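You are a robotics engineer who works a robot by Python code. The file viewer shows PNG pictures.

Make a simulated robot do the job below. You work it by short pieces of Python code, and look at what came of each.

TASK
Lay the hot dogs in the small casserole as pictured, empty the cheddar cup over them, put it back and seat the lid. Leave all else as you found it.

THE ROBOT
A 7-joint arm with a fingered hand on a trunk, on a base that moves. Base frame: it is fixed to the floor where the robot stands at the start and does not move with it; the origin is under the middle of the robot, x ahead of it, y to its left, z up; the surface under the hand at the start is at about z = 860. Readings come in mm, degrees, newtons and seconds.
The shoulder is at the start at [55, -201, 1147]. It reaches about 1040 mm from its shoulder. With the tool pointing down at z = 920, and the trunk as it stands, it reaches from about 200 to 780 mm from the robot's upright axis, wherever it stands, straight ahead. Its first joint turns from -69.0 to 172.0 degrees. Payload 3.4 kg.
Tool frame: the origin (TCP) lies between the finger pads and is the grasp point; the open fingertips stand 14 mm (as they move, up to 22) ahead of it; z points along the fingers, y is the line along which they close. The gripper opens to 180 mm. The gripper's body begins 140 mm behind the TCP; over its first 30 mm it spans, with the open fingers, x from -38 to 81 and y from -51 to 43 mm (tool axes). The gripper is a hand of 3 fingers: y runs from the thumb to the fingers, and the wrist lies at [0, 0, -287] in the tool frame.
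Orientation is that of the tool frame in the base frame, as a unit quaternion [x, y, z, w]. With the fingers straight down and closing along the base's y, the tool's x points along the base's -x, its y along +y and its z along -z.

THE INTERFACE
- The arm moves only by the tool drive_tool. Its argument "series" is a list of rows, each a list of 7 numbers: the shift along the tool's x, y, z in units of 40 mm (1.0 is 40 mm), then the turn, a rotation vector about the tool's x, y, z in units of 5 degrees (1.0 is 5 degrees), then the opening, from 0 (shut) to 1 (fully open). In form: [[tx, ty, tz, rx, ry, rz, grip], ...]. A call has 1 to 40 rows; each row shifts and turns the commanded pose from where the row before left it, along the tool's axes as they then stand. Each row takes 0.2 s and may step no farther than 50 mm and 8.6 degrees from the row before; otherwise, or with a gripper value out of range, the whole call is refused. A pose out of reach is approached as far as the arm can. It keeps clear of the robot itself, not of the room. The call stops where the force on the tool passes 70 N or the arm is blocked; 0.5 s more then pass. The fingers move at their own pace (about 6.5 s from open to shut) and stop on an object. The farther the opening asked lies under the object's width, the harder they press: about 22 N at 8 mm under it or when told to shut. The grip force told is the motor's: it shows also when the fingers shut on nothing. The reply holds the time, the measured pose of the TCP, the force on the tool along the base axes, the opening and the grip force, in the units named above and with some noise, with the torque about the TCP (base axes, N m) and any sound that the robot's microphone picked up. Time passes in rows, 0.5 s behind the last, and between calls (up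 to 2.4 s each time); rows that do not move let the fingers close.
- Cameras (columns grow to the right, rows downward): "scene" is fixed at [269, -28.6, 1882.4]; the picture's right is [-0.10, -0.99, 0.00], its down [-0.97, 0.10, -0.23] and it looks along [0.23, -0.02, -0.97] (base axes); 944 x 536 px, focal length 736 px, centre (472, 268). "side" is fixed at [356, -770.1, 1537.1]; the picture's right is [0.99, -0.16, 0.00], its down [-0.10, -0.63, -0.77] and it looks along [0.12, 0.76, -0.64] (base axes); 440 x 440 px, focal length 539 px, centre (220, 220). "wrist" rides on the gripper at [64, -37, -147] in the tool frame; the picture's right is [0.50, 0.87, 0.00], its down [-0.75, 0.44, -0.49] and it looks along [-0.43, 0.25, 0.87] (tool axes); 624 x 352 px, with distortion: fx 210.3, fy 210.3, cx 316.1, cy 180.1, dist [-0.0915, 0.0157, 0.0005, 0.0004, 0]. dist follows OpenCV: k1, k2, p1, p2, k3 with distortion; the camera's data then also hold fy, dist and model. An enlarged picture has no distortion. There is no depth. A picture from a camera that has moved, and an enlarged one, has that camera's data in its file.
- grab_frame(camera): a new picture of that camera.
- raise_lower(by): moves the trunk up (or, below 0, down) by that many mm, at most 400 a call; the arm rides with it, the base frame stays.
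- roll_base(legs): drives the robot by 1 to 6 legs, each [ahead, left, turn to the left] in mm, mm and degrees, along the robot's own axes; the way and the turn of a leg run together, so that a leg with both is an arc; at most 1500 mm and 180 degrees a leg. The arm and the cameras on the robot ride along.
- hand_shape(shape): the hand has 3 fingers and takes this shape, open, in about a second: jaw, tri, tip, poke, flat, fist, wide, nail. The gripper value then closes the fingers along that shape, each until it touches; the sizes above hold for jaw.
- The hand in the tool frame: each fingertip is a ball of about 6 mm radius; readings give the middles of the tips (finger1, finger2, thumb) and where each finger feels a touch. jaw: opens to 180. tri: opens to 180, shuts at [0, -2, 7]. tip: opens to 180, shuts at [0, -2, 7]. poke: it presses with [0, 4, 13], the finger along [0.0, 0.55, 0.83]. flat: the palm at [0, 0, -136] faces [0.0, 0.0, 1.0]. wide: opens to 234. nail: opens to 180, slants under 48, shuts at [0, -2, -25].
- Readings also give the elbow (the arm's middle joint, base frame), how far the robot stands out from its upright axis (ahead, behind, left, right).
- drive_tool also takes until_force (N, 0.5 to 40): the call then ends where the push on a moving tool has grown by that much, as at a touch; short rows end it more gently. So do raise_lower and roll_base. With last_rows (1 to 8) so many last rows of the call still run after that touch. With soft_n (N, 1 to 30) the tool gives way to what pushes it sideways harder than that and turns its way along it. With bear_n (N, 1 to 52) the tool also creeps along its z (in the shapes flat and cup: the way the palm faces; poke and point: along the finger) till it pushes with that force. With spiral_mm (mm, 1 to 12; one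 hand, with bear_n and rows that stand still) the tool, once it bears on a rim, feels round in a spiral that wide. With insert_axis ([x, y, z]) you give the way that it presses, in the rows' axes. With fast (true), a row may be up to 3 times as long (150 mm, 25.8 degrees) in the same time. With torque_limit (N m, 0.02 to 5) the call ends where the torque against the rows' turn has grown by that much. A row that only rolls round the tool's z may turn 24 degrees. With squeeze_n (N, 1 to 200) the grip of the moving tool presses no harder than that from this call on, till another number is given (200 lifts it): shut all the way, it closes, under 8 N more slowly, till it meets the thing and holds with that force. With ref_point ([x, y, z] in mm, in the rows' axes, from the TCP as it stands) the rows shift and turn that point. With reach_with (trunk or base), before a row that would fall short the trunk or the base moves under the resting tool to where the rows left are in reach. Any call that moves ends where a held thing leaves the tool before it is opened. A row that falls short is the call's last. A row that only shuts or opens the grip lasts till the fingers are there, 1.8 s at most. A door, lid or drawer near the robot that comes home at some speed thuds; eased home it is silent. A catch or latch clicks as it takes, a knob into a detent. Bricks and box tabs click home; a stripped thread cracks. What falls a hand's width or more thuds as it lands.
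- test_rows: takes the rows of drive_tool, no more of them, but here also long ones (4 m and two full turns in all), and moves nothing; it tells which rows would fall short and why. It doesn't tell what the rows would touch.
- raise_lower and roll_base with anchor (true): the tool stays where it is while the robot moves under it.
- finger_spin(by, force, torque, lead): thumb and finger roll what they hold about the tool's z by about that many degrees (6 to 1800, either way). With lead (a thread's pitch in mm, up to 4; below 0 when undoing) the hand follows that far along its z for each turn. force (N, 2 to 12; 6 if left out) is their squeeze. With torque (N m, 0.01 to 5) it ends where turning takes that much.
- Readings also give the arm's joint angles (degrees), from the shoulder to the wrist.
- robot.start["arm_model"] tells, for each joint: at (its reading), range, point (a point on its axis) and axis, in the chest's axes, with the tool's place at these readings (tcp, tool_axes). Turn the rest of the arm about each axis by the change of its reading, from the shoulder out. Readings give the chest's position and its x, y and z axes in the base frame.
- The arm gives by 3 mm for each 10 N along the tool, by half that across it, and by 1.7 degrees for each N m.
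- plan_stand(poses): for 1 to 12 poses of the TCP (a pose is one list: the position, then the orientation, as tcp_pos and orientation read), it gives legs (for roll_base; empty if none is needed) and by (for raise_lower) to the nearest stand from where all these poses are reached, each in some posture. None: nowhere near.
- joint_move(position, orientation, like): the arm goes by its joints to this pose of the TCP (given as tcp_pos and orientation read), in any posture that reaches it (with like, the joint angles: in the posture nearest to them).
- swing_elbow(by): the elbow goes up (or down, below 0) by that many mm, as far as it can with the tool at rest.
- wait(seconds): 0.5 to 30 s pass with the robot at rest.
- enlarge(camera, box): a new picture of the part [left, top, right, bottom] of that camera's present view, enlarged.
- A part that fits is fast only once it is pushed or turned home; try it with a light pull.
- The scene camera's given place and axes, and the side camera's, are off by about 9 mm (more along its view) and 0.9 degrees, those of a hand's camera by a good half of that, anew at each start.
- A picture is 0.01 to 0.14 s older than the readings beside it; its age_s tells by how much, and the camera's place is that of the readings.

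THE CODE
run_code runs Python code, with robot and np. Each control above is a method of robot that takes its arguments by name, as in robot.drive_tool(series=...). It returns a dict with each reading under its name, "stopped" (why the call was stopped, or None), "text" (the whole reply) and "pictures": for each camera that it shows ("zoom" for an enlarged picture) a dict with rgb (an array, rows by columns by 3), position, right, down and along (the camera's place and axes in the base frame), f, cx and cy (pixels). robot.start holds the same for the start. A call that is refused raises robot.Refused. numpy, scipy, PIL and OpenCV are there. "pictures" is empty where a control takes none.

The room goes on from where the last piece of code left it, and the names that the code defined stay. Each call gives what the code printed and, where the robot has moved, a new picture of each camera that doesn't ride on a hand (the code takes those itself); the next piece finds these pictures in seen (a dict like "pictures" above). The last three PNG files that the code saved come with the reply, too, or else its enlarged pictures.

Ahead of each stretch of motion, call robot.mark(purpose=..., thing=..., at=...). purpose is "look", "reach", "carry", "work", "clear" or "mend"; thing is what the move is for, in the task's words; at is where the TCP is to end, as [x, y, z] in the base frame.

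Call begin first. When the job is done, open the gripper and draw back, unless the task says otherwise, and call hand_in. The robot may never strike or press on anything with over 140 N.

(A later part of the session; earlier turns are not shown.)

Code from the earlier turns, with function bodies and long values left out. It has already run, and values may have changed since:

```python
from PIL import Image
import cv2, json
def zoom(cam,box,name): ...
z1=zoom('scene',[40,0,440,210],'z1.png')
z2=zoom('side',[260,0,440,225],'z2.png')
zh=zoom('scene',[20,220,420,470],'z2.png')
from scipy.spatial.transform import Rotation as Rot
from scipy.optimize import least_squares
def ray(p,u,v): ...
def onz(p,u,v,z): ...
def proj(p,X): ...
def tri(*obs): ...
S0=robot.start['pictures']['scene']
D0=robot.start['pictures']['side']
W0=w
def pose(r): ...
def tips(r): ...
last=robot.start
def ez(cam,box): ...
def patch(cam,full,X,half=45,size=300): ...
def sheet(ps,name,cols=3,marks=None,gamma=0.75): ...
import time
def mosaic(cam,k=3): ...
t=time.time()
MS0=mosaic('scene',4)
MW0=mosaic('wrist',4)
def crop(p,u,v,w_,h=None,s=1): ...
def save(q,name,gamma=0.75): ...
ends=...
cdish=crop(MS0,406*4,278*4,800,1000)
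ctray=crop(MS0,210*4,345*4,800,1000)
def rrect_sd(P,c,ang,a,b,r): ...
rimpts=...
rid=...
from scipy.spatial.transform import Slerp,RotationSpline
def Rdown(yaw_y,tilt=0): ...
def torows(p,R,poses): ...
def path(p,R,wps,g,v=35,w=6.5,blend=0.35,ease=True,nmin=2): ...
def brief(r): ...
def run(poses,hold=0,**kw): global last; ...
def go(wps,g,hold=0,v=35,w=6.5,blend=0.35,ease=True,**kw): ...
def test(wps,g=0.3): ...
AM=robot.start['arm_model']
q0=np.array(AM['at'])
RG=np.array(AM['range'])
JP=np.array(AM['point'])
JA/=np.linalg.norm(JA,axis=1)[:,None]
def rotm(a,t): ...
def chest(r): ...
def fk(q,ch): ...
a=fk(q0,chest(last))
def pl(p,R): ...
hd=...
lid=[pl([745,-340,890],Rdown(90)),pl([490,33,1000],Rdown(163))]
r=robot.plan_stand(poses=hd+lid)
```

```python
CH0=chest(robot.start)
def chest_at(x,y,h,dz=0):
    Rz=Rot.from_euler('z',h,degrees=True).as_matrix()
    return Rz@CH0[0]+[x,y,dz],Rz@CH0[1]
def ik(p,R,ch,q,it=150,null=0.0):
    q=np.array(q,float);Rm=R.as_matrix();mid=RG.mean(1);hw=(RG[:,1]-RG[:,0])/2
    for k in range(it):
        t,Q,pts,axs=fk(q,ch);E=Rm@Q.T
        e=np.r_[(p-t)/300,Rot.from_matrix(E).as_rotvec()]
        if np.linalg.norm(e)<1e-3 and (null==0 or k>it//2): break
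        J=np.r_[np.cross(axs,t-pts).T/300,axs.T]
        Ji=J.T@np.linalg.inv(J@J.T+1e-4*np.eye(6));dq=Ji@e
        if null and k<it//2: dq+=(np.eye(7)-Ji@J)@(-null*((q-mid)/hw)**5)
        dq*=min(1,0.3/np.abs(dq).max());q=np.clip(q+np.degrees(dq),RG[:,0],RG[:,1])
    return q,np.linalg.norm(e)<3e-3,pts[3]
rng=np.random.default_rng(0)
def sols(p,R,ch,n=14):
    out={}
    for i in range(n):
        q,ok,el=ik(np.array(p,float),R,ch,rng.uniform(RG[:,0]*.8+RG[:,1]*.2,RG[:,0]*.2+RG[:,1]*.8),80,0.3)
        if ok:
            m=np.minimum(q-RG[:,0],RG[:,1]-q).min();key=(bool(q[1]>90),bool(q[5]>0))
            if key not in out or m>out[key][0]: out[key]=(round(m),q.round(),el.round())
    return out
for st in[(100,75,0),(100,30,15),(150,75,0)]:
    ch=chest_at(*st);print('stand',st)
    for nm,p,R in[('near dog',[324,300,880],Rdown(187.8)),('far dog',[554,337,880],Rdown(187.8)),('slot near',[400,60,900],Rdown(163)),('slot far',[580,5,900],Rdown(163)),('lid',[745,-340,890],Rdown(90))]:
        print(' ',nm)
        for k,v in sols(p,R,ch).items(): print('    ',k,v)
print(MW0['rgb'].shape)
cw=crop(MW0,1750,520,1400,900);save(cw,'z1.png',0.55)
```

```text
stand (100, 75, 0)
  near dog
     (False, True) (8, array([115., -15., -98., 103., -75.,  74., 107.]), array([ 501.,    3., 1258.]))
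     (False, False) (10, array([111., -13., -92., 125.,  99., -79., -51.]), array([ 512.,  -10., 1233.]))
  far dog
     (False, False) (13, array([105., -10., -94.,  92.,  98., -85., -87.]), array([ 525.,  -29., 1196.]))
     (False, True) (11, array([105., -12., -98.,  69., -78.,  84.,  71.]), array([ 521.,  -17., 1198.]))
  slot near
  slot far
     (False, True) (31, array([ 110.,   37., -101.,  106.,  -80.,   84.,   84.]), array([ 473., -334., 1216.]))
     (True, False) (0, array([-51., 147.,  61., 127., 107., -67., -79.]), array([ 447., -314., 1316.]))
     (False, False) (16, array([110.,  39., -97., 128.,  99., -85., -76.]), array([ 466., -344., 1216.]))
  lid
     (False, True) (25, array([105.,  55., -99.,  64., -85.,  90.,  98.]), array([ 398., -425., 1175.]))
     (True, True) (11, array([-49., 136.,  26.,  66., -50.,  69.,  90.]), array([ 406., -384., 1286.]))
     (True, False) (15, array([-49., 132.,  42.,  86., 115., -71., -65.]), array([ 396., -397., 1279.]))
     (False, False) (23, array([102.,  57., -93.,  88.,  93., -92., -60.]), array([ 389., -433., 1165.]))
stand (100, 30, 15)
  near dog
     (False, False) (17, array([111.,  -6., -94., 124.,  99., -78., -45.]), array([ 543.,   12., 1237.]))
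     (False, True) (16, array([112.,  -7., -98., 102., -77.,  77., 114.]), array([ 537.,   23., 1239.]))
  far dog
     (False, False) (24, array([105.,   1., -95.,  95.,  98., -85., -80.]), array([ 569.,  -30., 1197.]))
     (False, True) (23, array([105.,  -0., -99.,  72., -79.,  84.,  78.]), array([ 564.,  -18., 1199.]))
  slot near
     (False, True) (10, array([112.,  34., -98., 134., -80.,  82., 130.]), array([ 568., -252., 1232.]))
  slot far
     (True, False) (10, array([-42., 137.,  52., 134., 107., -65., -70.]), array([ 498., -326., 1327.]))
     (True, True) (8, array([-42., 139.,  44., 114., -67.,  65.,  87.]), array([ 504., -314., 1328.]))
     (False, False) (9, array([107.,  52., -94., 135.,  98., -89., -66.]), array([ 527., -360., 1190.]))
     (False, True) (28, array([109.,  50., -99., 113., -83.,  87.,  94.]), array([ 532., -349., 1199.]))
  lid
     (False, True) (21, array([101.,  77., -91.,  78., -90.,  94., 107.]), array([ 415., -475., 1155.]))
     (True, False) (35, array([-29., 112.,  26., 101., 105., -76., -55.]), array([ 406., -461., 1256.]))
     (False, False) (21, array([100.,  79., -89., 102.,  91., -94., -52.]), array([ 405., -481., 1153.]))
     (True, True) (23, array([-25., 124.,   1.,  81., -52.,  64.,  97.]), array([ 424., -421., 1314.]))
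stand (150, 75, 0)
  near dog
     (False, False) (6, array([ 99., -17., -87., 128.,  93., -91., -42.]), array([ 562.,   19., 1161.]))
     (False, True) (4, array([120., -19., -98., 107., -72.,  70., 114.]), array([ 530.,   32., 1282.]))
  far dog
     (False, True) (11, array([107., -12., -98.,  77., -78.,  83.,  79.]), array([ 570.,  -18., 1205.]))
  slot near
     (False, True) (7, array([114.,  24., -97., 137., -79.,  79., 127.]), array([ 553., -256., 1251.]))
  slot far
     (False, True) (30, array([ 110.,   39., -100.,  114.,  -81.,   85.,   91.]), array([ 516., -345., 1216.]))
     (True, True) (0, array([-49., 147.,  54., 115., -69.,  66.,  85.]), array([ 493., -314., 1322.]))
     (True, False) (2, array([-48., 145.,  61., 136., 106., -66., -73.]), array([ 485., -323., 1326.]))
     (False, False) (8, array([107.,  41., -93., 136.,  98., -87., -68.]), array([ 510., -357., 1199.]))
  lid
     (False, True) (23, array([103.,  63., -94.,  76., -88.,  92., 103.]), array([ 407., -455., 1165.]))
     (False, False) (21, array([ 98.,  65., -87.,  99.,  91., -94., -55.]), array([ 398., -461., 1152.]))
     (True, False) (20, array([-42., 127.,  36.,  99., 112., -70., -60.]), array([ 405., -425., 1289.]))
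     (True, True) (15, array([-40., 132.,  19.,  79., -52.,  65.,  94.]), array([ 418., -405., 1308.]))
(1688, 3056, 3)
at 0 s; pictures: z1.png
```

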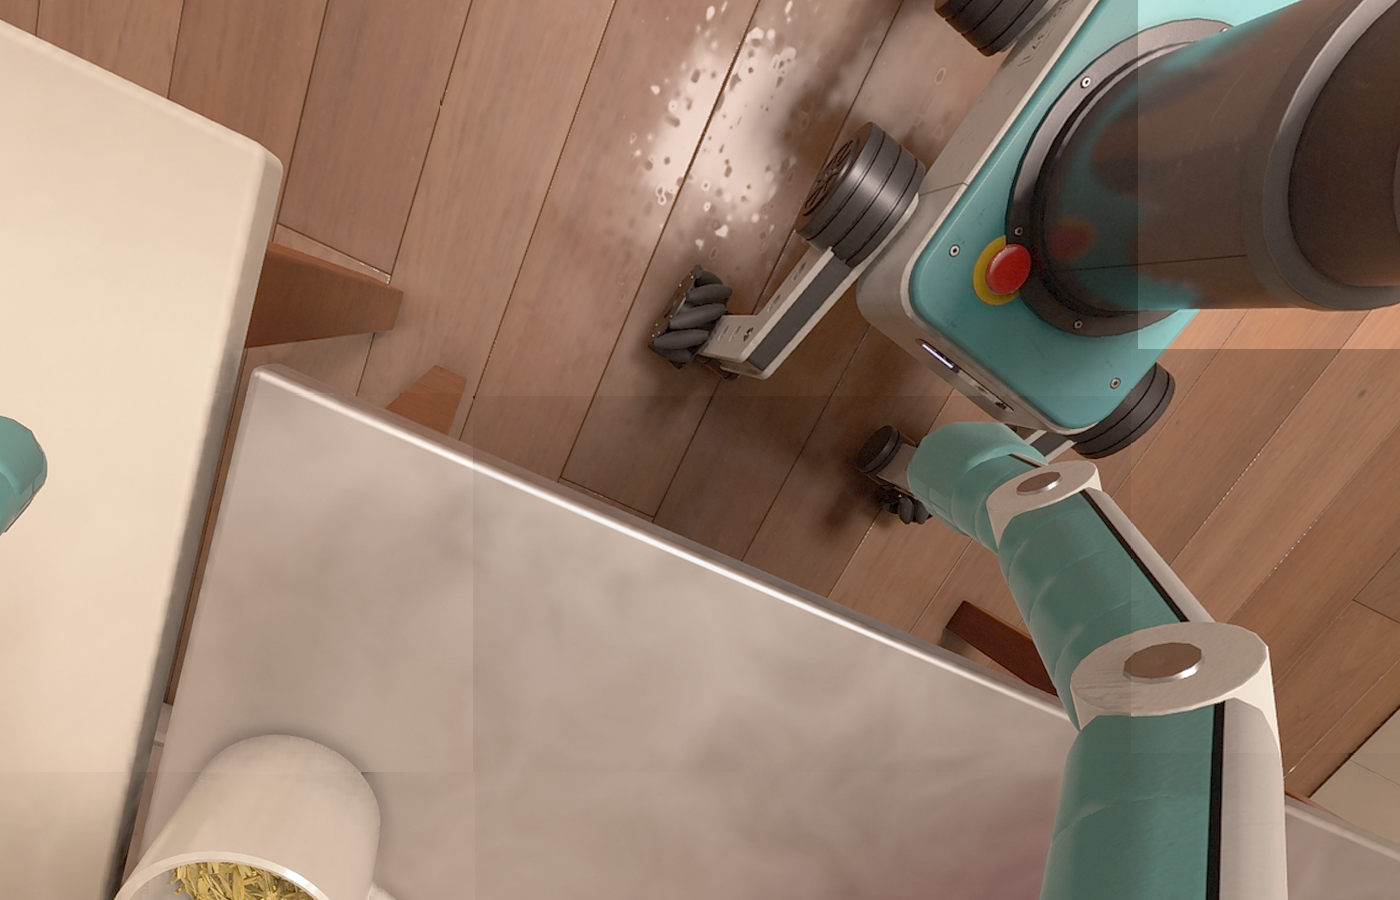

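```python
print('legs',onz(cw,955,615,0),onz(cw,452,372,0))
def Rcup(H,phi,side):
    """tool z leans phi from down toward heading H; tool y horizontal (side=+1: y to the left of heading)"""
    a=np.radians(H);f=np.radians(phi);z=np.array([np.cos(a)*np.sin(f),np.sin(a)*np.sin(f),-np.cos(f)]);y=side*np.array([-np.sin(a),np.cos(a),0])
    return Rot.from_matrix(np.stack([np.cross(y,z),y,z],1))
keys=[('near dog',[324,300,880],Rdown(187.8)),('near dog up',[324,300,980],Rdown(187.8)),('far dog',[554,337,880],Rdown(187.8)),('mid',[370,180,990],Rdown(175)),('slot near',[400,60,900],Rdown(163)),('slot far',[580,5,900],Rdown(163,20)),('slot far up',[550,10,980],Rdown(163,20)),('lid',[745,-340,890],Rdown(90))]
print(Rdown(163,20).as_matrix())
res=[]
for x in(0,40,80):
  for y in(-60,-20,20,60):
    for h in(10,20,30):
        ch=chest_at(x,y,h);ms=[]
        for nm,p,R in keys:
            q,ok,el=ik(np.array(p,float),R,ch,[110,20,-98,100,-80,80,100],40,0.3)
            ms.append(round(np.minimum(q-RG[:,0],RG[:,1]-q).min()) if ok else -1)
        res.append((min(ms),(x,y,h),ms))
res.sort(reverse=True)
for r_ in res[:12]: print(r_)
```

```text
legs [319.767 372.33    0.   ] [ 404.61  -404.963    0.   ]
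[[-0.292 -0.899  0.327]
 [-0.956  0.275 -0.1  ]
 [ 0.    -0.342 -0.94 ]]
(21, (0, 20, 20), [27, 28, 26, 30, 21, 26, 21, 23])
(19, (40, -20, 20), [19, 20, 21, 32, 20, 26, 23, 22])
(19, (40, -60, 30), [25, 25, 28, 31, 19, 23, 19, 21])
(19, (0, 60, 10), [22, 23, 19, 31, 23, 29, 25, 24])
(19, (0, -20, 20), [22, 23, 19, 30, 26, 27, 23, 23])
(19, (0, -60, 30), [28, 28, 27, 29, 24, 24, 19, 21])
(18, (40, 60, 10), [20, 21, 20, 31, 18, 28, 24, 24])
(18, (0, -20, 30), [33, 31, 29, 29, 19, 23, 18, 21])
(17, (0, 60, 20), [33, 32, 30, 29, 17, 25, 20, 23])
(16, (80, -20, 20), [16, 17, 21, 34, 16, 23, 22, 22])
(16, (40, 20, 20), [24, 26, 27, 31, 16, 25, 21, 22])
(15, (80, -60, 30), [22, 22, 28, 33, 15, 21, 20, 20])
at 0 s; pictures: none, as the robot has not moved
```

```python
def marg(q): return round(np.minimum(q-RG[:,0],RG[:,1]-q).min())
for st in[(0,20,20),(0,70,10),(-20,110,5)]:
    ch=chest_at(*st);print('stand',st)
    print(' keys',[marg(q) if ok else -1 for q,ok,el in [ik(np.array(p,float),R,ch,[110,20,-98,100,-80,80,100],40,0.3) for nm,p,R in keys]])
    for H in(-90,-60,-30,0,30,60,90):
        for side in(1,-1):
            q,ok,el=ik(np.array([530,-373,910.]),Rcup(H,40,side),ch,[110,60,-98,100,-80,80,70 if side==1 else -70],60,0.3)
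            print('  grasp',H,side,ok,marg(q),q.round(),el.round())
    for H in(-50,-70,-90,-107,-130):
        q=[110,40,-98,100,-80,80,0]
        for tl in(0,-45,-95):
            q,ok,el=ik(np.array([490,33,1020.]),Rcup(H,tl,-1),ch,q,60,0.3)
            print('  pour',H,tl,ok,marg(q),q.round(),el.round())
```

```text
stand (0, 20, 20)
 keys [27, 28, 26, 30, 21, 26, 21, 23]
  grasp -90 1 False 0 [  78.   81.  -68.  116. -124.  115.  172.] [ 332. -474. 1129.]
  grasp -90 -1 False 0 [ 118.   82. -111.  113. -115.  115.   43.] [ 324. -478. 1165.]
  grasp -60 1 False 0 [ 129.   97. -116.  130. -127.  111.  172.] [ 246. -515. 1126.]
  grasp -60 -1 True 8 [  79.   96.  -69.  130. -124.  107.   18.] [ 248. -515. 1160.]
  grasp -30 1 True 7 [ 109.  115.  -94.  137. -126.   86.  161.] [ 119. -536. 1115.]
  grasp -30 -1 True 7 [  78.  115.  -72.  137. -123.   75.  -10.] [ 126. -533. 1200.]
  grasp 0 1 True 15 [  93.  129.  -88.  129. -105.   51.  116.] [  23. -524. 1162.]
  grasp 0 -1 True 15 [  87.  129.  -85.  129. -105.   47.  -62.] [  26. -523. 1185.]
  grasp 30 1 True 17 [ 92. 130. -95. 115. -68.  46.  54.] [  19. -523. 1161.]
  grasp 30 -1 True 17 [  99.  130.  -97.  114.  -73.   51. -124.] [  18. -523. 1132.]
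  grasp 60 1 True 26 [ 87. 121. -95.  99. -46.  62.  12.] [  82. -534. 1173.]
  grasp 60 -1 True 14 [ 114.  122. -105.   97.  -62.   75. -158.] [  83. -530. 1085.]
  grasp 90 1 True 33 [ 72. 108. -84.  81. -39.  82. -16.] [ 176. -531. 1186.]
  grasp 90 -1 False 0 [ 156.  114. -127.   78.  -74.  108. -172.] [ 193. -509. 1022.]
  pour -50 0 True 20 [123.  49. -99. 107. -71.  95.  37.] [ 447. -319. 1264.]
  pour -50 -45 True 29 [ 96.  66. -85.  97. -45.  86.  11.] [ 412. -404. 1148.]
  pour -50 -95 True 27 [ 63.  64. -76.  88.  -8.  88. -17.] [ 391. -406. 1043.]
  pour -70 0 True 20 [ 123.   49. -100.  107.  -71.   95.   57.] [ 447. -319. 1264.]
  pour -70 -45 True 36 [ 92.  75. -78. 108. -51.  72.  29.] [ 367. -448. 1141.]
  pour -70 -95 True 37 [ 53.  79. -73. 107.   1.  65. -28.] [ 325. -471. 1080.]
  pour -90 0 True 20 [ 123.   49. -100.  107.  -70.   95.   77.] [ 447. -319. 1265.]
  pour -90 -45 True 24 [ 91.  83. -76. 120. -60.  60.  52.] [ 325. -478. 1146.]
  pour -90 -95 True 16 [ 56.  92. -86. 128.  24.  43. -53.] [ 268. -507. 1135.]
  pour -107 0 True 20 [ 124.   49. -100.  107.  -70.   95.   94.] [ 447. -319. 1266.]
  pour -107 -45 True 15 [ 95.  86. -76. 129. -75.  55.  79.] [ 307. -489. 1152.]
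  pour -107 -95 False 0 [  79.   99. -110.  144.   59.   27.  -90.] [ 223. -523. 1144.]
  pour -130 0 True 21 [ 125.   49. -101.  107.  -70.   94.  117.] [ 445. -319. 1270.]
  pour -130 -45 True 4 [102.  81. -75. 140. -97.  64. 124.] [ 332. -473. 1163.]
  pour -130 -95 False 0 [ 145.  126. -147.  144. -142.    7.  111.] [ 115. -493.  967.]
stand (0, 70, 10)
 keys [24, 25, 21, 31, 23, 29, 25, 24]
  grasp -90 1 False 0 [  53.   63.  -31.  114. -148.  115.  172.] [ 298. -426. 1040.]
  grasp -90 -1 True 2 [ 116.   72. -111.  107. -116.  113.   38.] [ 289. -447. 1184.]
  grasp -60 1 False 0 [  77.   87.  -65.  124. -128.  104.  172.] [ 207. -487. 1142.]
  grasp -60 -1 True 12 [  96.   87.  -85.  124. -127.  103.   11.] [ 207. -487. 1148.]
  grasp -30 1 True 14 [ 101.  104.  -89.  130. -124.   78.  158.] [  92. -505. 1142.]
  grasp -30 -1 True 14 [  83.  104.  -74.  130. -123.   74.  -19.] [  94. -505. 1170.]
  grasp 0 1 True 23 [  88.  116.  -85.  121. -101.   48.  111.] [  13. -497. 1170.]
  grasp 0 -1 True 23 [  85.  116.  -83.  121. -101.   46.  -69.] [  14. -497. 1178.]
  grasp 30 1 True 31 [ 86. 116. -91. 107. -62.  45.  48.] [  16. -498. 1171.]
  grasp 30 -1 True 31 [  96.  116.  -96.  106.  -67.   50. -130.] [  15. -498. 1145.]
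  grasp 60 1 True 41 [ 79. 106. -87.  89. -44.  65.   8.] [  83. -504. 1172.]
  grasp 60 -1 True 6 [ 105.  106. -104.   88.  -53.   71. -166.] [  81. -505. 1127.]
  grasp 90 1 True 24 [ 77.  92. -81.  69. -47.  91. -16.] [ 177. -495. 1144.]
  grasp 90 -1 False 0 [  92.   91.  -95.   69.  -48.   92. -172.] [ 177. -495. 1142.]
  pour -50 0 True 21 [ 123.   44. -100.  104.  -70.   94.   29.] [ 399. -311. 1273.]
  pour -50 -45 True 26 [ 99.  57. -89.  90. -44.  89.   5.] [ 376. -377. 1157.]
  pour -50 -95 True 20 [ 69.  54. -80.  79. -10.  95. -15.] [ 363. -367. 1032.]
  pour -70 0 True 21 [ 123.   44. -100.  104.  -70.   94.   49.] [ 399. -311. 1273.]
  pour -70 -45 True 38 [ 94.  66. -81. 102. -49.  77.  23.] [ 330. -421. 1141.]
  pour -70 -95 True 43 [ 56.  67. -71.  98.  -7.  72. -19.] [ 288. -433. 1040.]
  pour -90 0 True 21 [ 123.   44. -100.  104.  -70.   94.   69.] [ 399. -311. 1274.]
  pour -90 -45 True 30 [ 91.  74. -77. 114. -58.  64.  45.] [ 285. -452. 1141.]
  pour -90 -95 True 26 [ 49.  81. -72. 118.   9.  48. -37.] [ 219. -478. 1088.]
  pour -107 0 True 22 [ 123.   44. -100.  104.  -70.   93.   86.] [ 399. -311. 1275.]
  pour -107 -45 True 21 [ 93.  78. -76. 123. -70.  56.  69.] [ 260. -466. 1147.]
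  pour -107 -95 True 6 [ 61.  91. -90. 138.  43.  30. -72.] [ 178. -494. 1130.]
  pour -130 0 True 22 [ 124.   44. -101.  104.  -69.   93.  109.] [ 397. -311. 1278.]
  pour -130 -45 True 9 [100.  77. -76. 135. -93.  59. 112.] [ 267. -462. 1161.]
  pour -130 -95 False 0 [ 151.  114. -147.  144. -149.    1.  124.] [  92. -483. 1016.]
stand (-20, 110, 5)
 keys [25, 26, 19, 30, 26, 31, 26, 10]
  grasp -90 1 False 0 [  51.   54.  -22.  107. -161.  115.  172.] [ 264. -376. 1002.]
  grasp -90 -1 True 8 [ 116.   66. -112.   98. -116.  107.   31.] [ 257. -410. 1195.]
  grasp -60 1 False 0 [  63.   80.  -49.  116. -132.  103.  172.] [ 171. -452. 1115.]
  grasp -60 -1 True 17 [ 101.   82.  -90.  116. -128.   98.    5.] [ 173. -453. 1152.]
  grasp -30 1 True 18 [  94.   97.  -84.  121. -123.   73.  154.] [  68. -472. 1151.]
  grasp -30 -1 True 23 [  86.   97.  -77.  121. -123.   72.  -26.] [  69. -472. 1157.]
  grasp 0 1 True 32 [ 85. 107. -82. 112. -97.  46. 104.] [   4. -469. 1168.]
  grasp 0 -1 True 32 [ 84. 107. -82. 112. -97.  46. -76.] [   4. -469. 1169.]
  grasp 30 1 True 41 [ 81. 106. -86.  97. -58.  47.  43.] [  14. -470. 1168.]
  grasp 30 -1 True 37 [  91.  106.  -93.   97.  -62.   50. -135.] [  13. -470. 1152.]
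  grasp 60 1 True 44 [ 77.  95. -82.  77. -45.  71.   6.] [  85. -471. 1151.]
  grasp 60 -1 False 0 [  89.   95.  -92.   77.  -47.   72. -172.] [  85. -471. 1145.]
  grasp 90 1 True 17 [ 87.  79. -87.  53. -50.  98. -21.] [ 189. -447. 1129.]
  grasp 90 -1 False 0 [  55.   73.  -36.   51.  -69.  107. -172.] [ 197. -438. 1081.]
  pour -50 0 True 21 [ 122.   42. -101.   99.  -70.   94.   21.] [ 351. -295. 1273.]
  pour -50 -45 True 21 [102.  51. -93.  82. -42.  94.  -2.] [ 341. -341. 1167.]
  pour -50 -95 True 11 [ 74.  46. -84.  68.  -9. 104. -15.] [ 340. -319. 1036.]
  pour -70 0 True 21 [ 122.   42. -101.   99.  -70.   94.   41.] [ 351. -295. 1273.]
  pour -70 -45 True 34 [ 96.  61. -84.  94. -47.  81.  17.] [ 295. -387. 1145.]
  pour -70 -95 True 35 [ 61.  60. -73.  87.  -9.  80. -16.] [ 261. -389. 1028.]
  pour -90 0 True 21 [ 122.   42. -101.   99.  -70.   94.   61.] [ 351. -295. 1274.]
  pour -90 -45 True 38 [ 92.  69. -78. 106. -55.  68.  37.] [ 247. -419. 1139.]
  pour -90 -95 True 36 [ 49.  74. -67. 108.   1.  55. -26.] [ 184. -438. 1056.]
  pour -107 0 True 21 [ 122.   42. -101.   99.  -70.   94.   78.] [ 351. -294. 1274.]
  pour -107 -45 True 27 [ 92.  75. -77. 117. -66.  59.  60.] [ 216. -436. 1144.]
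  pour -107 -95 True 16 [ 49.  85. -75. 128.  27.  34. -54.] [ 136. -461. 1103.]
  pour -130 0 True 22 [ 123.   42. -102.   99.  -70.   93.  101.] [ 350. -294. 1276.]
  pour -130 -45 True 15 [ 98.  76. -77. 129. -88.  57. 100.] [ 208. -439. 1157.]
  pour -130 -95 True 14 [  59.   88.  -80.  130. -108.  -25.   89.] [ 124. -465. 1124.]
at 0 s; pictures: none, as the robot has not moved
```

```python
ch=chest_at(0,75,10)
for tgt,R in[([450,70,1040],Rdown(165)),([400,200,1020],Rdown(180)),([324,300,980],Rdown(187.8))]:
    q1,ok,el=ik(np.array(tgt,float),R,ch,[115,30,-98,110,-75,85,110],40,0.3);print(tgt,ok,q1.round(),el.round())
    for s in np.linspace(0,1,9):
        t,Q,pts,_=fk(q0+(q1-q0)*s,ch);tp=t+np.array(last['fingertips'])@Q.T
        print('  ',t.round(),'tilt',round(np.degrees(np.arccos(-Q[2,2].clip(-1,1)))),'min tip z',tp[:,2].min().round(),'elbow',pts[3].round())
```

```text
[450, 70, 1040] True [126.  40. -99. 107. -66.  93.  91.] [ 403. -283. 1296.]
   [ 440. -202. 1034.] tilt 0 min tip z 1026.0 elbow [ 182. -449. 1315.]
   [ 439. -210. 1021.] tilt 9 min tip z 999.0 elbow [ 159. -478. 1254.]
   [ 444. -187. 1005.] tilt 19 min tip z 968.0 elbow [ 166. -490. 1190.]
   [ 452. -141.  996.] tilt 26 min tip z 949.0 elbow [ 201. -484. 1139.]
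   [458. -80. 998.] tilt 30 min tip z 947.0 elbow [ 255. -461. 1112.]
   [ 457.  -19. 1008.] tilt 30 min tip z 959.0 elbow [ 315. -426. 1116.]
   [ 450.   32. 1020.] tilt 24 min tip z 980.0 elbow [ 367. -382. 1153.]
   [ 444.   63. 1029.] tilt 14 min tip z 1004.0 elbow [ 399. -333. 1216.]
   [ 450.   70. 1040.] tilt 0 min tip z 1032.0 elbow [ 403. -283. 1296.]
[400, 200, 1020] True [124.  20. -98. 102. -65.  87.  90.] [ 435. -156. 1312.]
   [ 440. -202. 1034.] tilt 0 min tip z 1026.0 elbow [ 182. -449. 1315.]
   [ 445. -200. 1016.] tilt 12 min tip z 989.0 elbow [ 164. -482. 1239.]
   [ 456. -162.  999.] tilt 24 min tip z 954.0 elbow [ 182. -489. 1161.]
   [468. -93. 994.] tilt 34 min tip z 938.0 elbow [ 232. -470. 1103.]
   [ 469.   -9. 1005.] tilt 39 min tip z 944.0 elbow [ 301. -429. 1078.]
   [ 454.   75. 1021.] tilt 37 min tip z 966.0 elbow [ 372. -371. 1093.]
   [ 426.  143. 1032.] tilt 30 min tip z 988.0 elbow [ 426. -303. 1145.]
   [ 402.  187. 1030.] tilt 17 min tip z 1002.0 elbow [ 450. -229. 1223.]
   [ 400.  200. 1020.] tilt 0 min tip z 1012.0 elbow [ 435. -156. 1312.]
[324, 300, 980] True [121.   3. -96.  98. -66.  82.  94.] [ 433.  -38. 1304.]
   [ 440. -202. 1034.] tilt 0 min tip z 1026.0 elbow [ 182. -449. 1315.]
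   [ 450. -193. 1011.] tilt 15 min tip z 980.0 elbow [ 168. -484. 1225.]
   [ 467. -141.  992.] tilt 29 min tip z 941.0 elbow [ 196. -485. 1136.]
   [480. -53. 990.] tilt 39 min tip z 926.0 elbow [ 258. -453. 1071.]
   [ 473.   52. 1008.] tilt 45 min tip z 940.0 elbow [ 337. -393. 1047.]
   [ 439.  155. 1030.] tilt 43 min tip z 967.0 elbow [ 411. -313. 1070.]
   [ 386.  237. 1037.] tilt 35 min tip z 987.0 elbow [ 459. -222. 1132.]
   [ 338.  286. 1017.] tilt 20 min tip z 987.0 elbow [ 468. -128. 1217.]
   [324. 300. 980.] tilt 0 min tip z 972.0 elbow [ 433.  -38. 1304.]
at 0 s; pictures: none, as the robot has not moved
```

```python
robot.mark(purpose='reach',thing='hot dog',at=[324,305,880])
last=robot.roll_base(legs=[[5,75,10]]);brief(last)
ch=chest(last);qn=np.array(last['joint angles'])
for tgt,R in[([460,70,1090],Rdown(163)),([440,90,1100],Rdown(163)),([460,40,1100],Rdown(163))]:
    q1,ok,el=ik(np.array(tgt,float),R,ch,[110,30,-90,110,-75,85,100],40,0.0);print(tgt,ok,q1.round(),el.round())
    for s in np.linspace(0,1,9):
        t,Q,pts,_=fk(qn+(q1-qn)*s,ch);tp=t+np.array(last['fingertips'])@Q.T
        print('  ',t.round(),'tilt',round(np.degrees(np.arccos(-Q[2,2].clip(-1,1)))),'low tip',tp[tp[:,2].argmin()].round(),'elbow',pts[3].round())
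```

```text
{'stopped': None, 'clock': 2.0, 'tcp_pos': [442.6, -205.7, 1031.0], 'orientation': [-0.087, 0.996, 0.001, -0.001], 'contact_force': [0.3, 0.1, 0.4], 'wrist_torque': [-0.05, 0.0, -0.01], 'width': 180.1, 'gripper_force': 0.0, 'shape': 'jaw', 'fingertips': [[83.5, 48.5, 7.6], [-84.2, 47.8, 7.4], [0.0, -95.9, 6.8]], 'joint angles': [6.0, 115.1, 11.9, 115.4, -63.0, 88.7, 117.9], 'elbow': [179.9, -446.8, 1315.9], 'robot x, y, heading': [-4.0, 74.3, 9.9], 'chest position': [36.2, 75.0, 1148.6]}
[460, 70, 1090] True [122.  38. -88. 101. -67. 103.  93.] [ 412. -272. 1284.]
   [ 437. -202. 1034.] tilt 0 low tip [ 347. -169. 1026.] elbow [ 179. -448. 1316.]
   [ 438. -214. 1027.] tilt 9 low tip [ 452. -306. 1005.] elbow [ 157. -478. 1254.]
   [ 444. -197. 1015.] tilt 18 low tip [ 463. -285.  979.] elbow [ 165. -489. 1190.]
   [ 455. -157. 1009.] tilt 25 low tip [ 484. -236.  963.] elbow [ 200. -483. 1138.]
   [ 465. -102. 1013.] tilt 29 low tip [ 508. -172.  963.] elbow [ 254. -460. 1109.]
   [ 469.  -43. 1028.] tilt 29 low tip [ 528. -102.  979.] elbow [ 315. -423. 1111.]
   [ 466.   10. 1047.] tilt 24 low tip [ 539.  -37. 1008.] elbow [ 369. -377. 1145.]
   [ 461.   49. 1068.] tilt 14 low tip [ 546.   12. 1042.] elbow [ 404. -325. 1206.]
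   [ 460.   70. 1090.] tilt 0 low tip [ 389.    4. 1082.] elbow [ 412. -272. 1284.]
[440, 90, 1100] True [123.  35. -87. 101. -65. 103.  97.] [ 415. -254. 1294.]
   [ 437. -202. 1034.] tilt 0 low tip [ 347. -169. 1026.] elbow [ 179. -448. 1316.]
   [ 438. -211. 1027.] tilt 10 low tip [ 451. -303. 1005.] elbow [ 158. -478. 1252.]
   [ 444. -191. 1017.] tilt 19 low tip [ 462. -278.  980.] elbow [ 167. -489. 1186.]
   [ 454. -147. 1014.] tilt 27 low tip [ 482. -226.  965.] elbow [ 205. -481. 1133.]
   [ 462.  -89. 1022.] tilt 31 low tip [ 505. -157.  969.] elbow [ 261. -456. 1105.]
   [ 462.  -27. 1039.] tilt 30 low tip [521. -84. 989.] elbow [ 324. -416. 1110.]
   [ 455.   28. 1060.] tilt 25 low tip [ 528.  -18. 1019.] elbow [ 379. -367. 1148.]
   [ 445.   68. 1080.] tilt 14 low tip [ 530.   32. 1054.] elbow [ 412. -311. 1213.]
   [ 440.   90. 1100.] tilt 0 low tip [ 369.   24. 1092.] elbow [ 415. -254. 1294.]
[460, 40, 1100] True [122.  42. -87. 102. -67. 105.  91.] [ 399. -296. 1282.]
   [ 437. -202. 1034.] tilt 0 low tip [ 347. -169. 1026.] elbow [ 179. -448. 1316.]
   [ 437. -215. 1029.] tilt 8 low tip [ 451. -308. 1008.] elbow [ 156. -477. 1257.]
   [ 441. -202. 1019.] tilt 17 low tip [ 460. -289.  985.] elbow [ 162. -489. 1196.]
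   [ 450. -166. 1013.] tilt 24 low tip [ 480. -246.  969.] elbow [ 193. -485. 1145.]
   [ 459. -116. 1018.] tilt 28 low tip [ 504. -187.  970.] elbow [ 244. -465. 1117.]
   [ 464.  -63. 1032.] tilt 27 low tip [ 524. -122.  986.] elbow [ 302. -433. 1118.]
   [ 463.  -14. 1052.] tilt 23 low tip [ 537.  -62. 1015.] elbow [ 355. -392. 1149.]
   [ 460.   21. 1075.] tilt 13 low tip [ 545.  -16. 1050.] elbow [ 390. -345. 1206.]
   [ 460.   40. 1100.] tilt 0 low tip [ 389.  -26. 1092.] elbow [ 399. -296. 1282.]
at 2 s; pictures: scene, side
```

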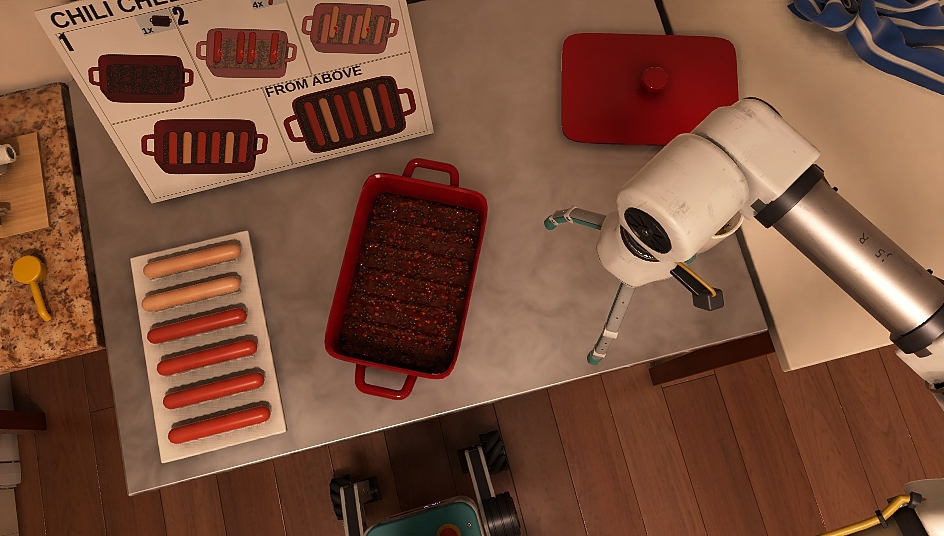

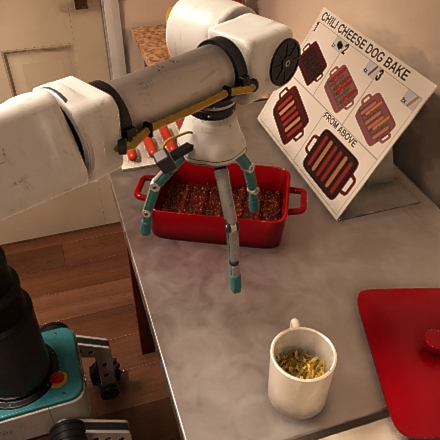

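```python
R1=last
MW1=mosaic('wrist',3)
def tippatches(r,name,cams=(('scene',S0,45),('side',D0,37))):
    T=tips(r);P=[];M=[]
    for cam,full,h in cams:
        if cam=='wrist': full=robot.grab_frame(camera='wrist')['pictures']['wrist']
        for X in T:
            q=patch(cam,full,X,h);q['cam']=cam;P.append(q);u,v=proj(q,X);rr=6*q['f']/((X-q['position'])@q['along']);M.append([(u,v,rr)])
    sheet(P,name,3,M);return P
P1=tippatches(R1,'z1.png')
save(MW1,'z2.png')
robot.mark(purpose='reach',thing='hot dog',at=[440,90,1090])
last=robot.joint_move(position=[440,90,1090],orientation=[float(x) for x in Rdown(163).as_quat()],like=[123,35,-87,101,-65,103,97]);brief(last)
R2=last
MW2=mosaic('wrist',3);save(MW2,'z3.png')
```

```text
{'stopped': None, 'clock': 7.7, 'tcp_pos': [439.6, 89.3, 1090.5], 'orientation': [-0.595, 0.803, 0.001, 0.0], 'contact_force': [0.3, 0.5, 0.3], 'wrist_torque': [0.0, 0.0, -0.03], 'width': 180.1, 'gripper_force': 0.2, 'shape': 'jaw', 'fingertips': [[83.5, 48.5, 7.6], [-84.2, 47.8, 7.4], [0.0, -95.9, 6.8]], 'joint angles': [121.5, 34.8, -85.6, 102.6, -65.9, 103.0, 98.3], 'elbow': [420.3, -255.3, 1288.2], 'robot x, y, heading': [-3.9, 74.0, 9.9], 'chest position': [38.5, 77.5, 1147.9]}
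at 8 s; pictures: scene, side, z1.png
```

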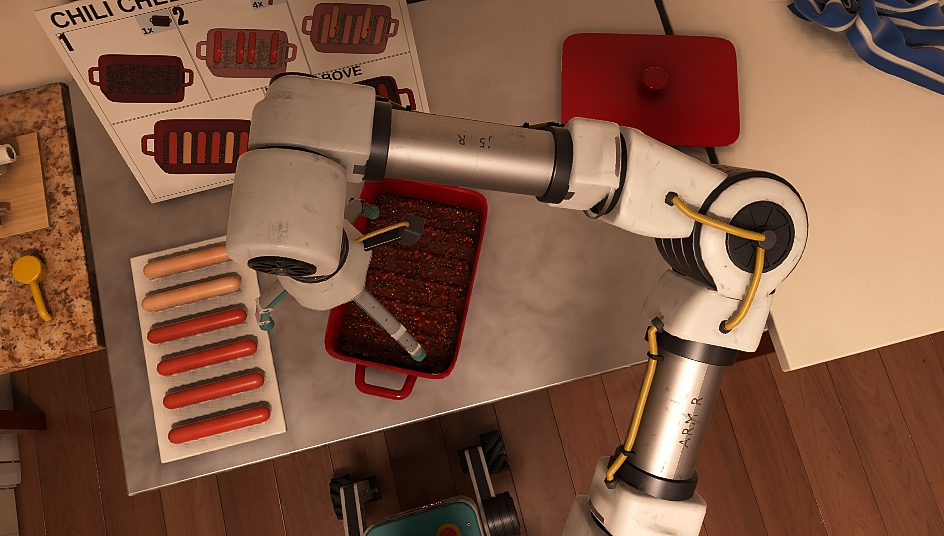

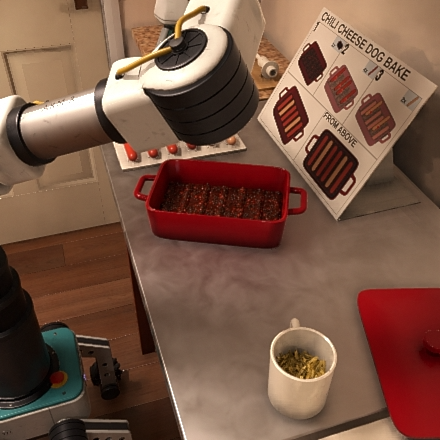

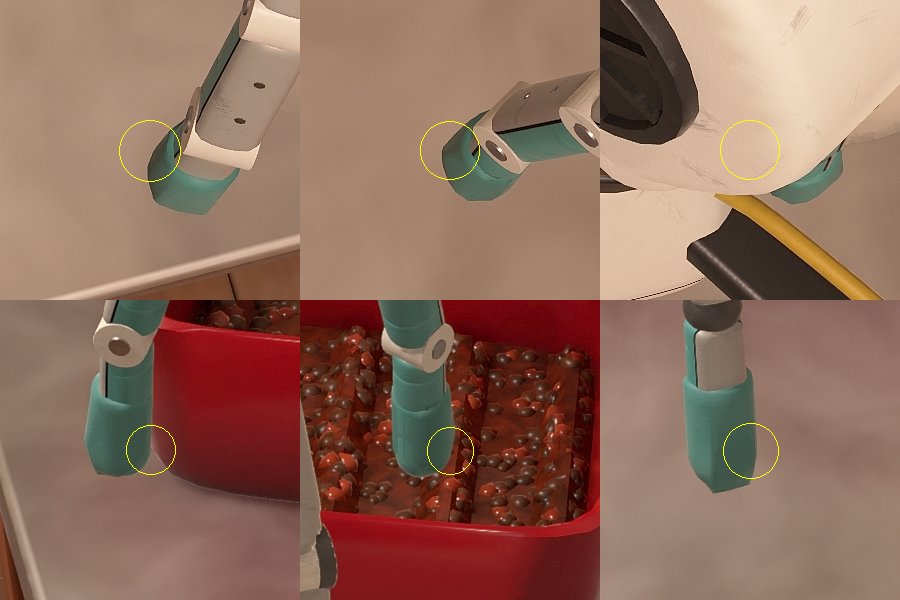

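```python
P2=tippatches(R2,'z1.png',(('scene',S0,45),))
def scaled(p,s):
    h,w_=p['rgb'].shape[:2];return crop(p,w_/2,h/2,w_,h,s)
print(MW1['rgb'].shape)
save(scaled(MW1,0.5),'z2.png');save(scaled(MW2,0.5),'z3.png')
MD2=mosaic('side',4)
```

```text
(1266, 2292, 3)
at 8 s; pictures: z1.png, z2.png, z3.png
```

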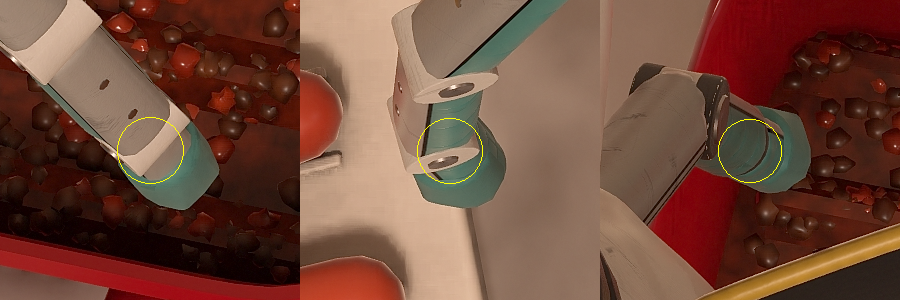

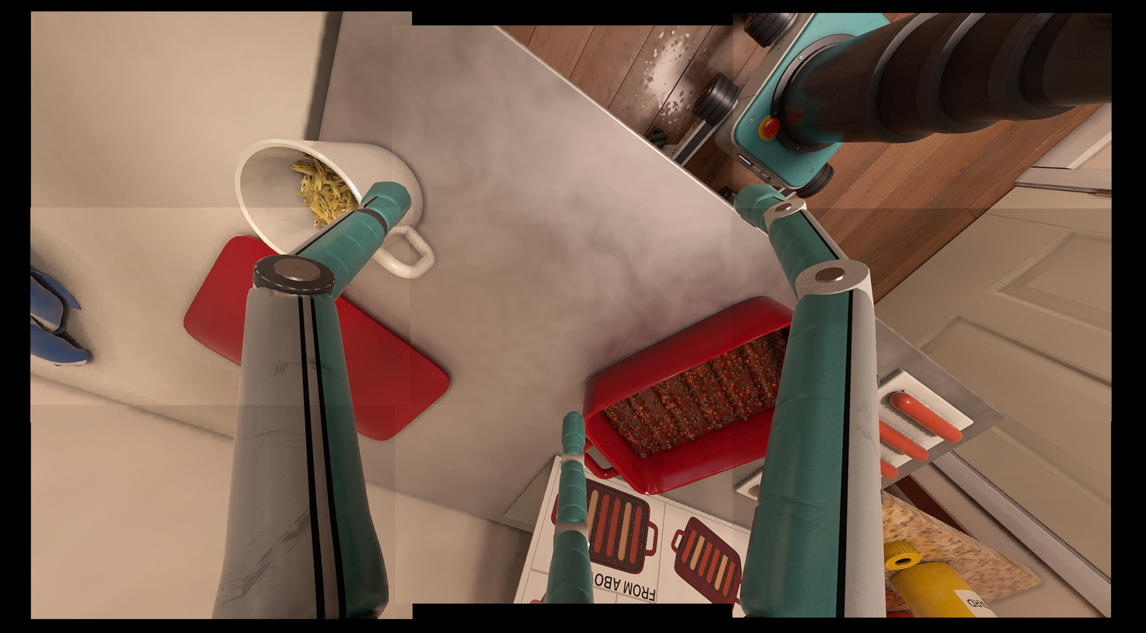

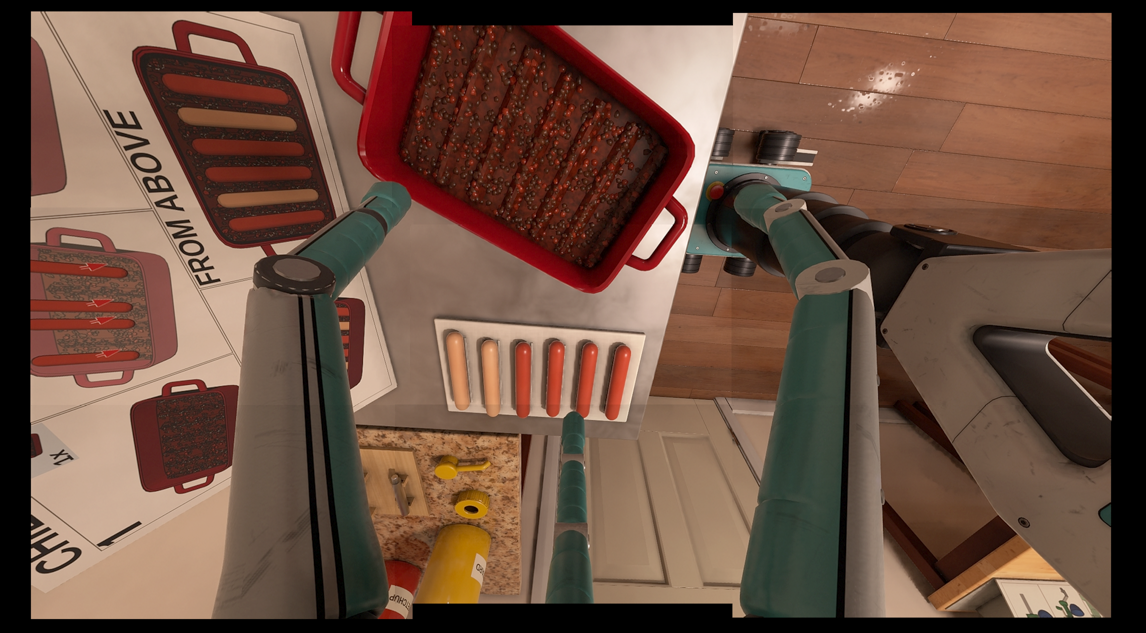

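```python
RT=Rdown(187.8)
test([([340,270,1010],Rdown(185)),([322,308,925],RT)],0.25)
robot.mark(purpose='reach',thing='hot dog',at=[322,308,925])
go([([335,280,1010],Rdown(186)),([322,308,925],RT,15)],44/180,hold=3,v=18)
R3=last
MW3=mosaic('wrist',3);save(scaled(MW3,0.5),'z1.png')
P3=tippatches(R3,'z2.png',(('scene',S0,45),('side',D0,37),('wrist',W0,50)))
```

```text
every row is in reach
fingertips at the last pose, as now bent (base frame): [[286.0, 220.0, 917.0], [264.0, 384.0, 917.0], [418.0, 321.0, 917.0]]
{'stopped': None, 'clock': 12.6, 'tcp_pos': [323.4, 308.1, 924.4], 'orientation': [0.753, -0.658, 0.0, 0.001], 'contact_force': [-0.3, -0.3, 0.0], 'mean force': [-0.18, 0.15, -0.22], 'wrist_torque': [-0.02, 0.0, 0.0], 'width': 42.9, 'gripper_force': 0.0, 'shape': 'jaw', 'fingertips': [[24.2, 15.1, 8.3], [-25.6, 13.9, 7.4], [-0.3, -27.1, 7.4]], 'joint angles': [110.2, 0.6, -93.1, 98.0, -77.2, 85.5, 98.8], 'elbow': [455.5, -22.7, 1233.6], "joints allow a turn about the tool's z of": [130.0, -270.0], 'robot x, y, heading': [-3.9, 74.0, 9.9], 'chest position': [38.9, 79.8, 1149.1]}
at 13 s; pictures: scene, side, z1.png, z2.png
```

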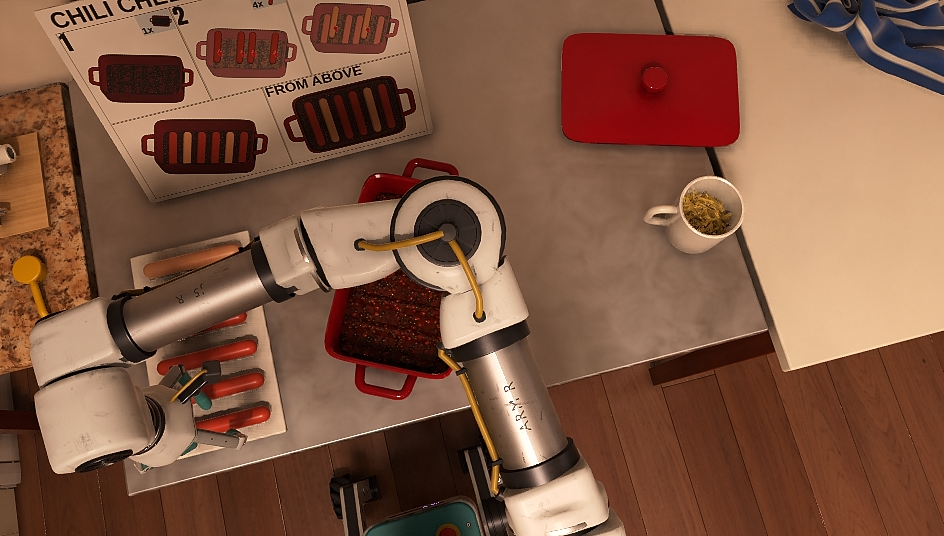

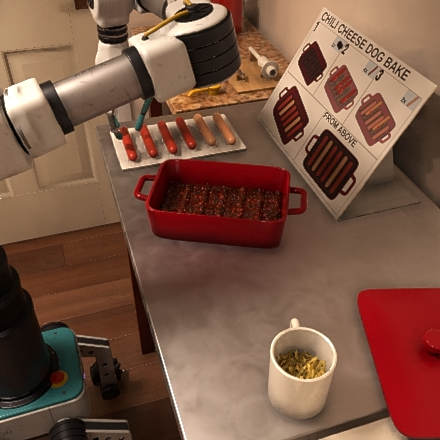

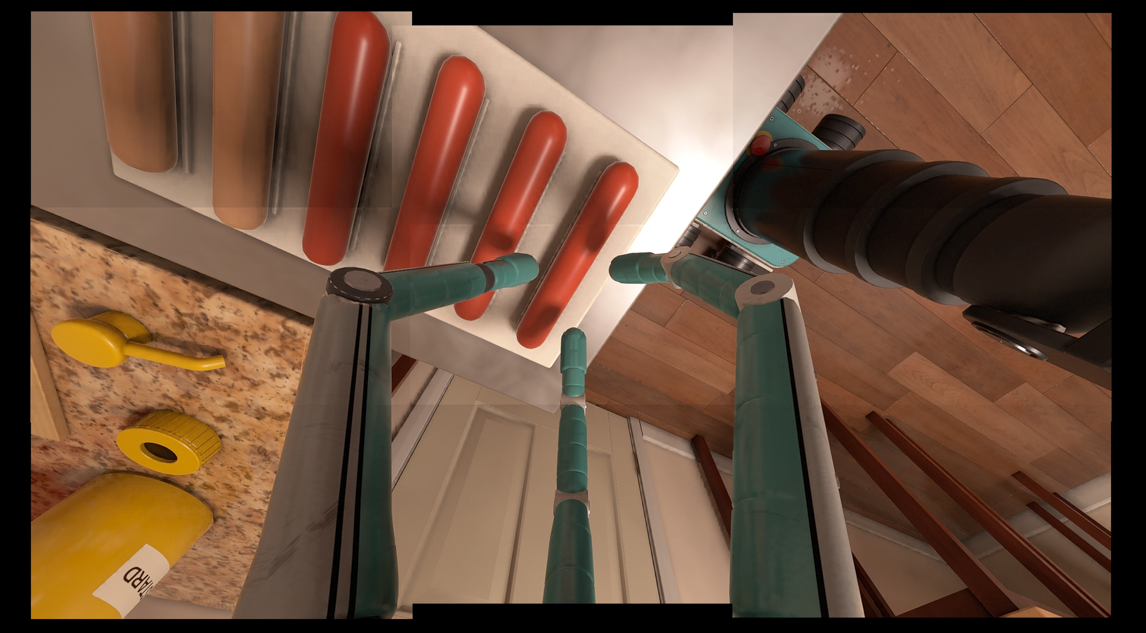

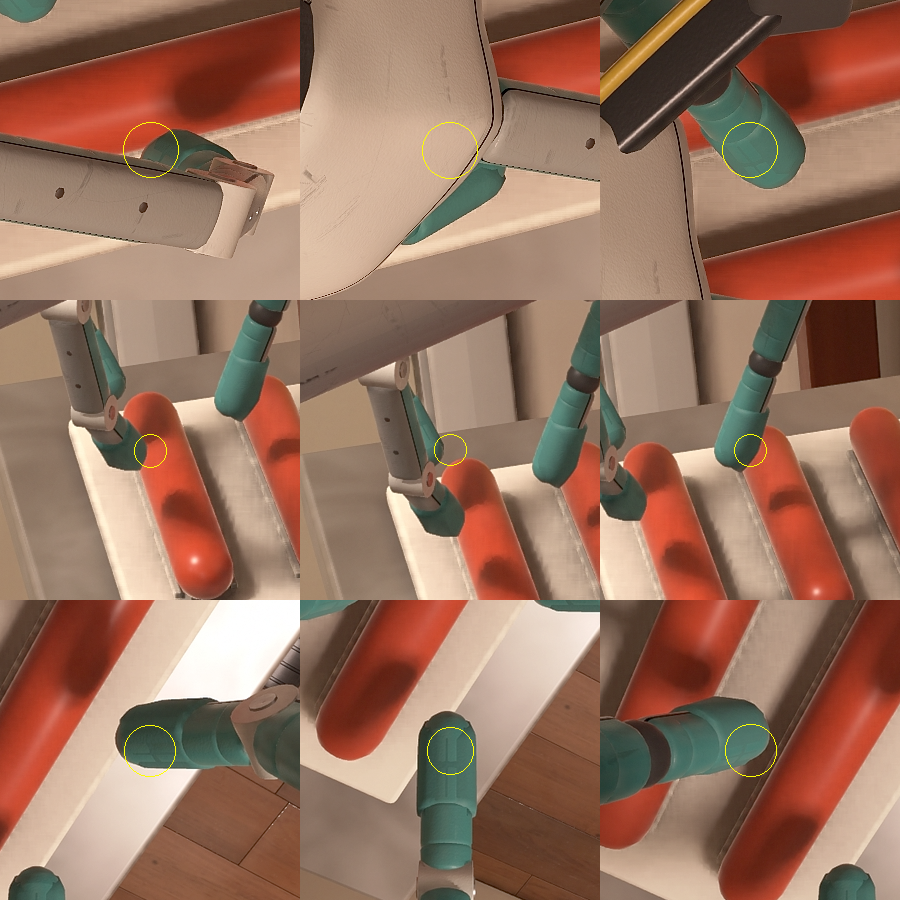

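```python
MS3=mosaic('scene',4)
views={'S':MS0,'D':MD2,'W0':MW0,'W1':MW1,'W2':MW2,'W3':MW3}
feat={'trayFR':onz(ctray,553,41,866),'trayFL':onz(ctray,81,152,866),'trayNL':onz(ctray,207,970,866),'trayNR':onz(ctray,707,845,866)}
for k in feat: feat[k]=feat[k]+[3.5,4.5,0]
PP={};lst=[]
for k,X in feat.items():
    for vn in('S','D','W1','W2','W3'):
        p=views[vn];u,v=proj(p,X);q=crop(p,u,v,100,100,2);PP[k,vn]=q;lst.append(q)
sheet(lst,'z1.png',5)
save(crop(MD2,760,680,1000,800),'z2.png')
```

```text
at 13 s; pictures: z1.png, z2.png
```

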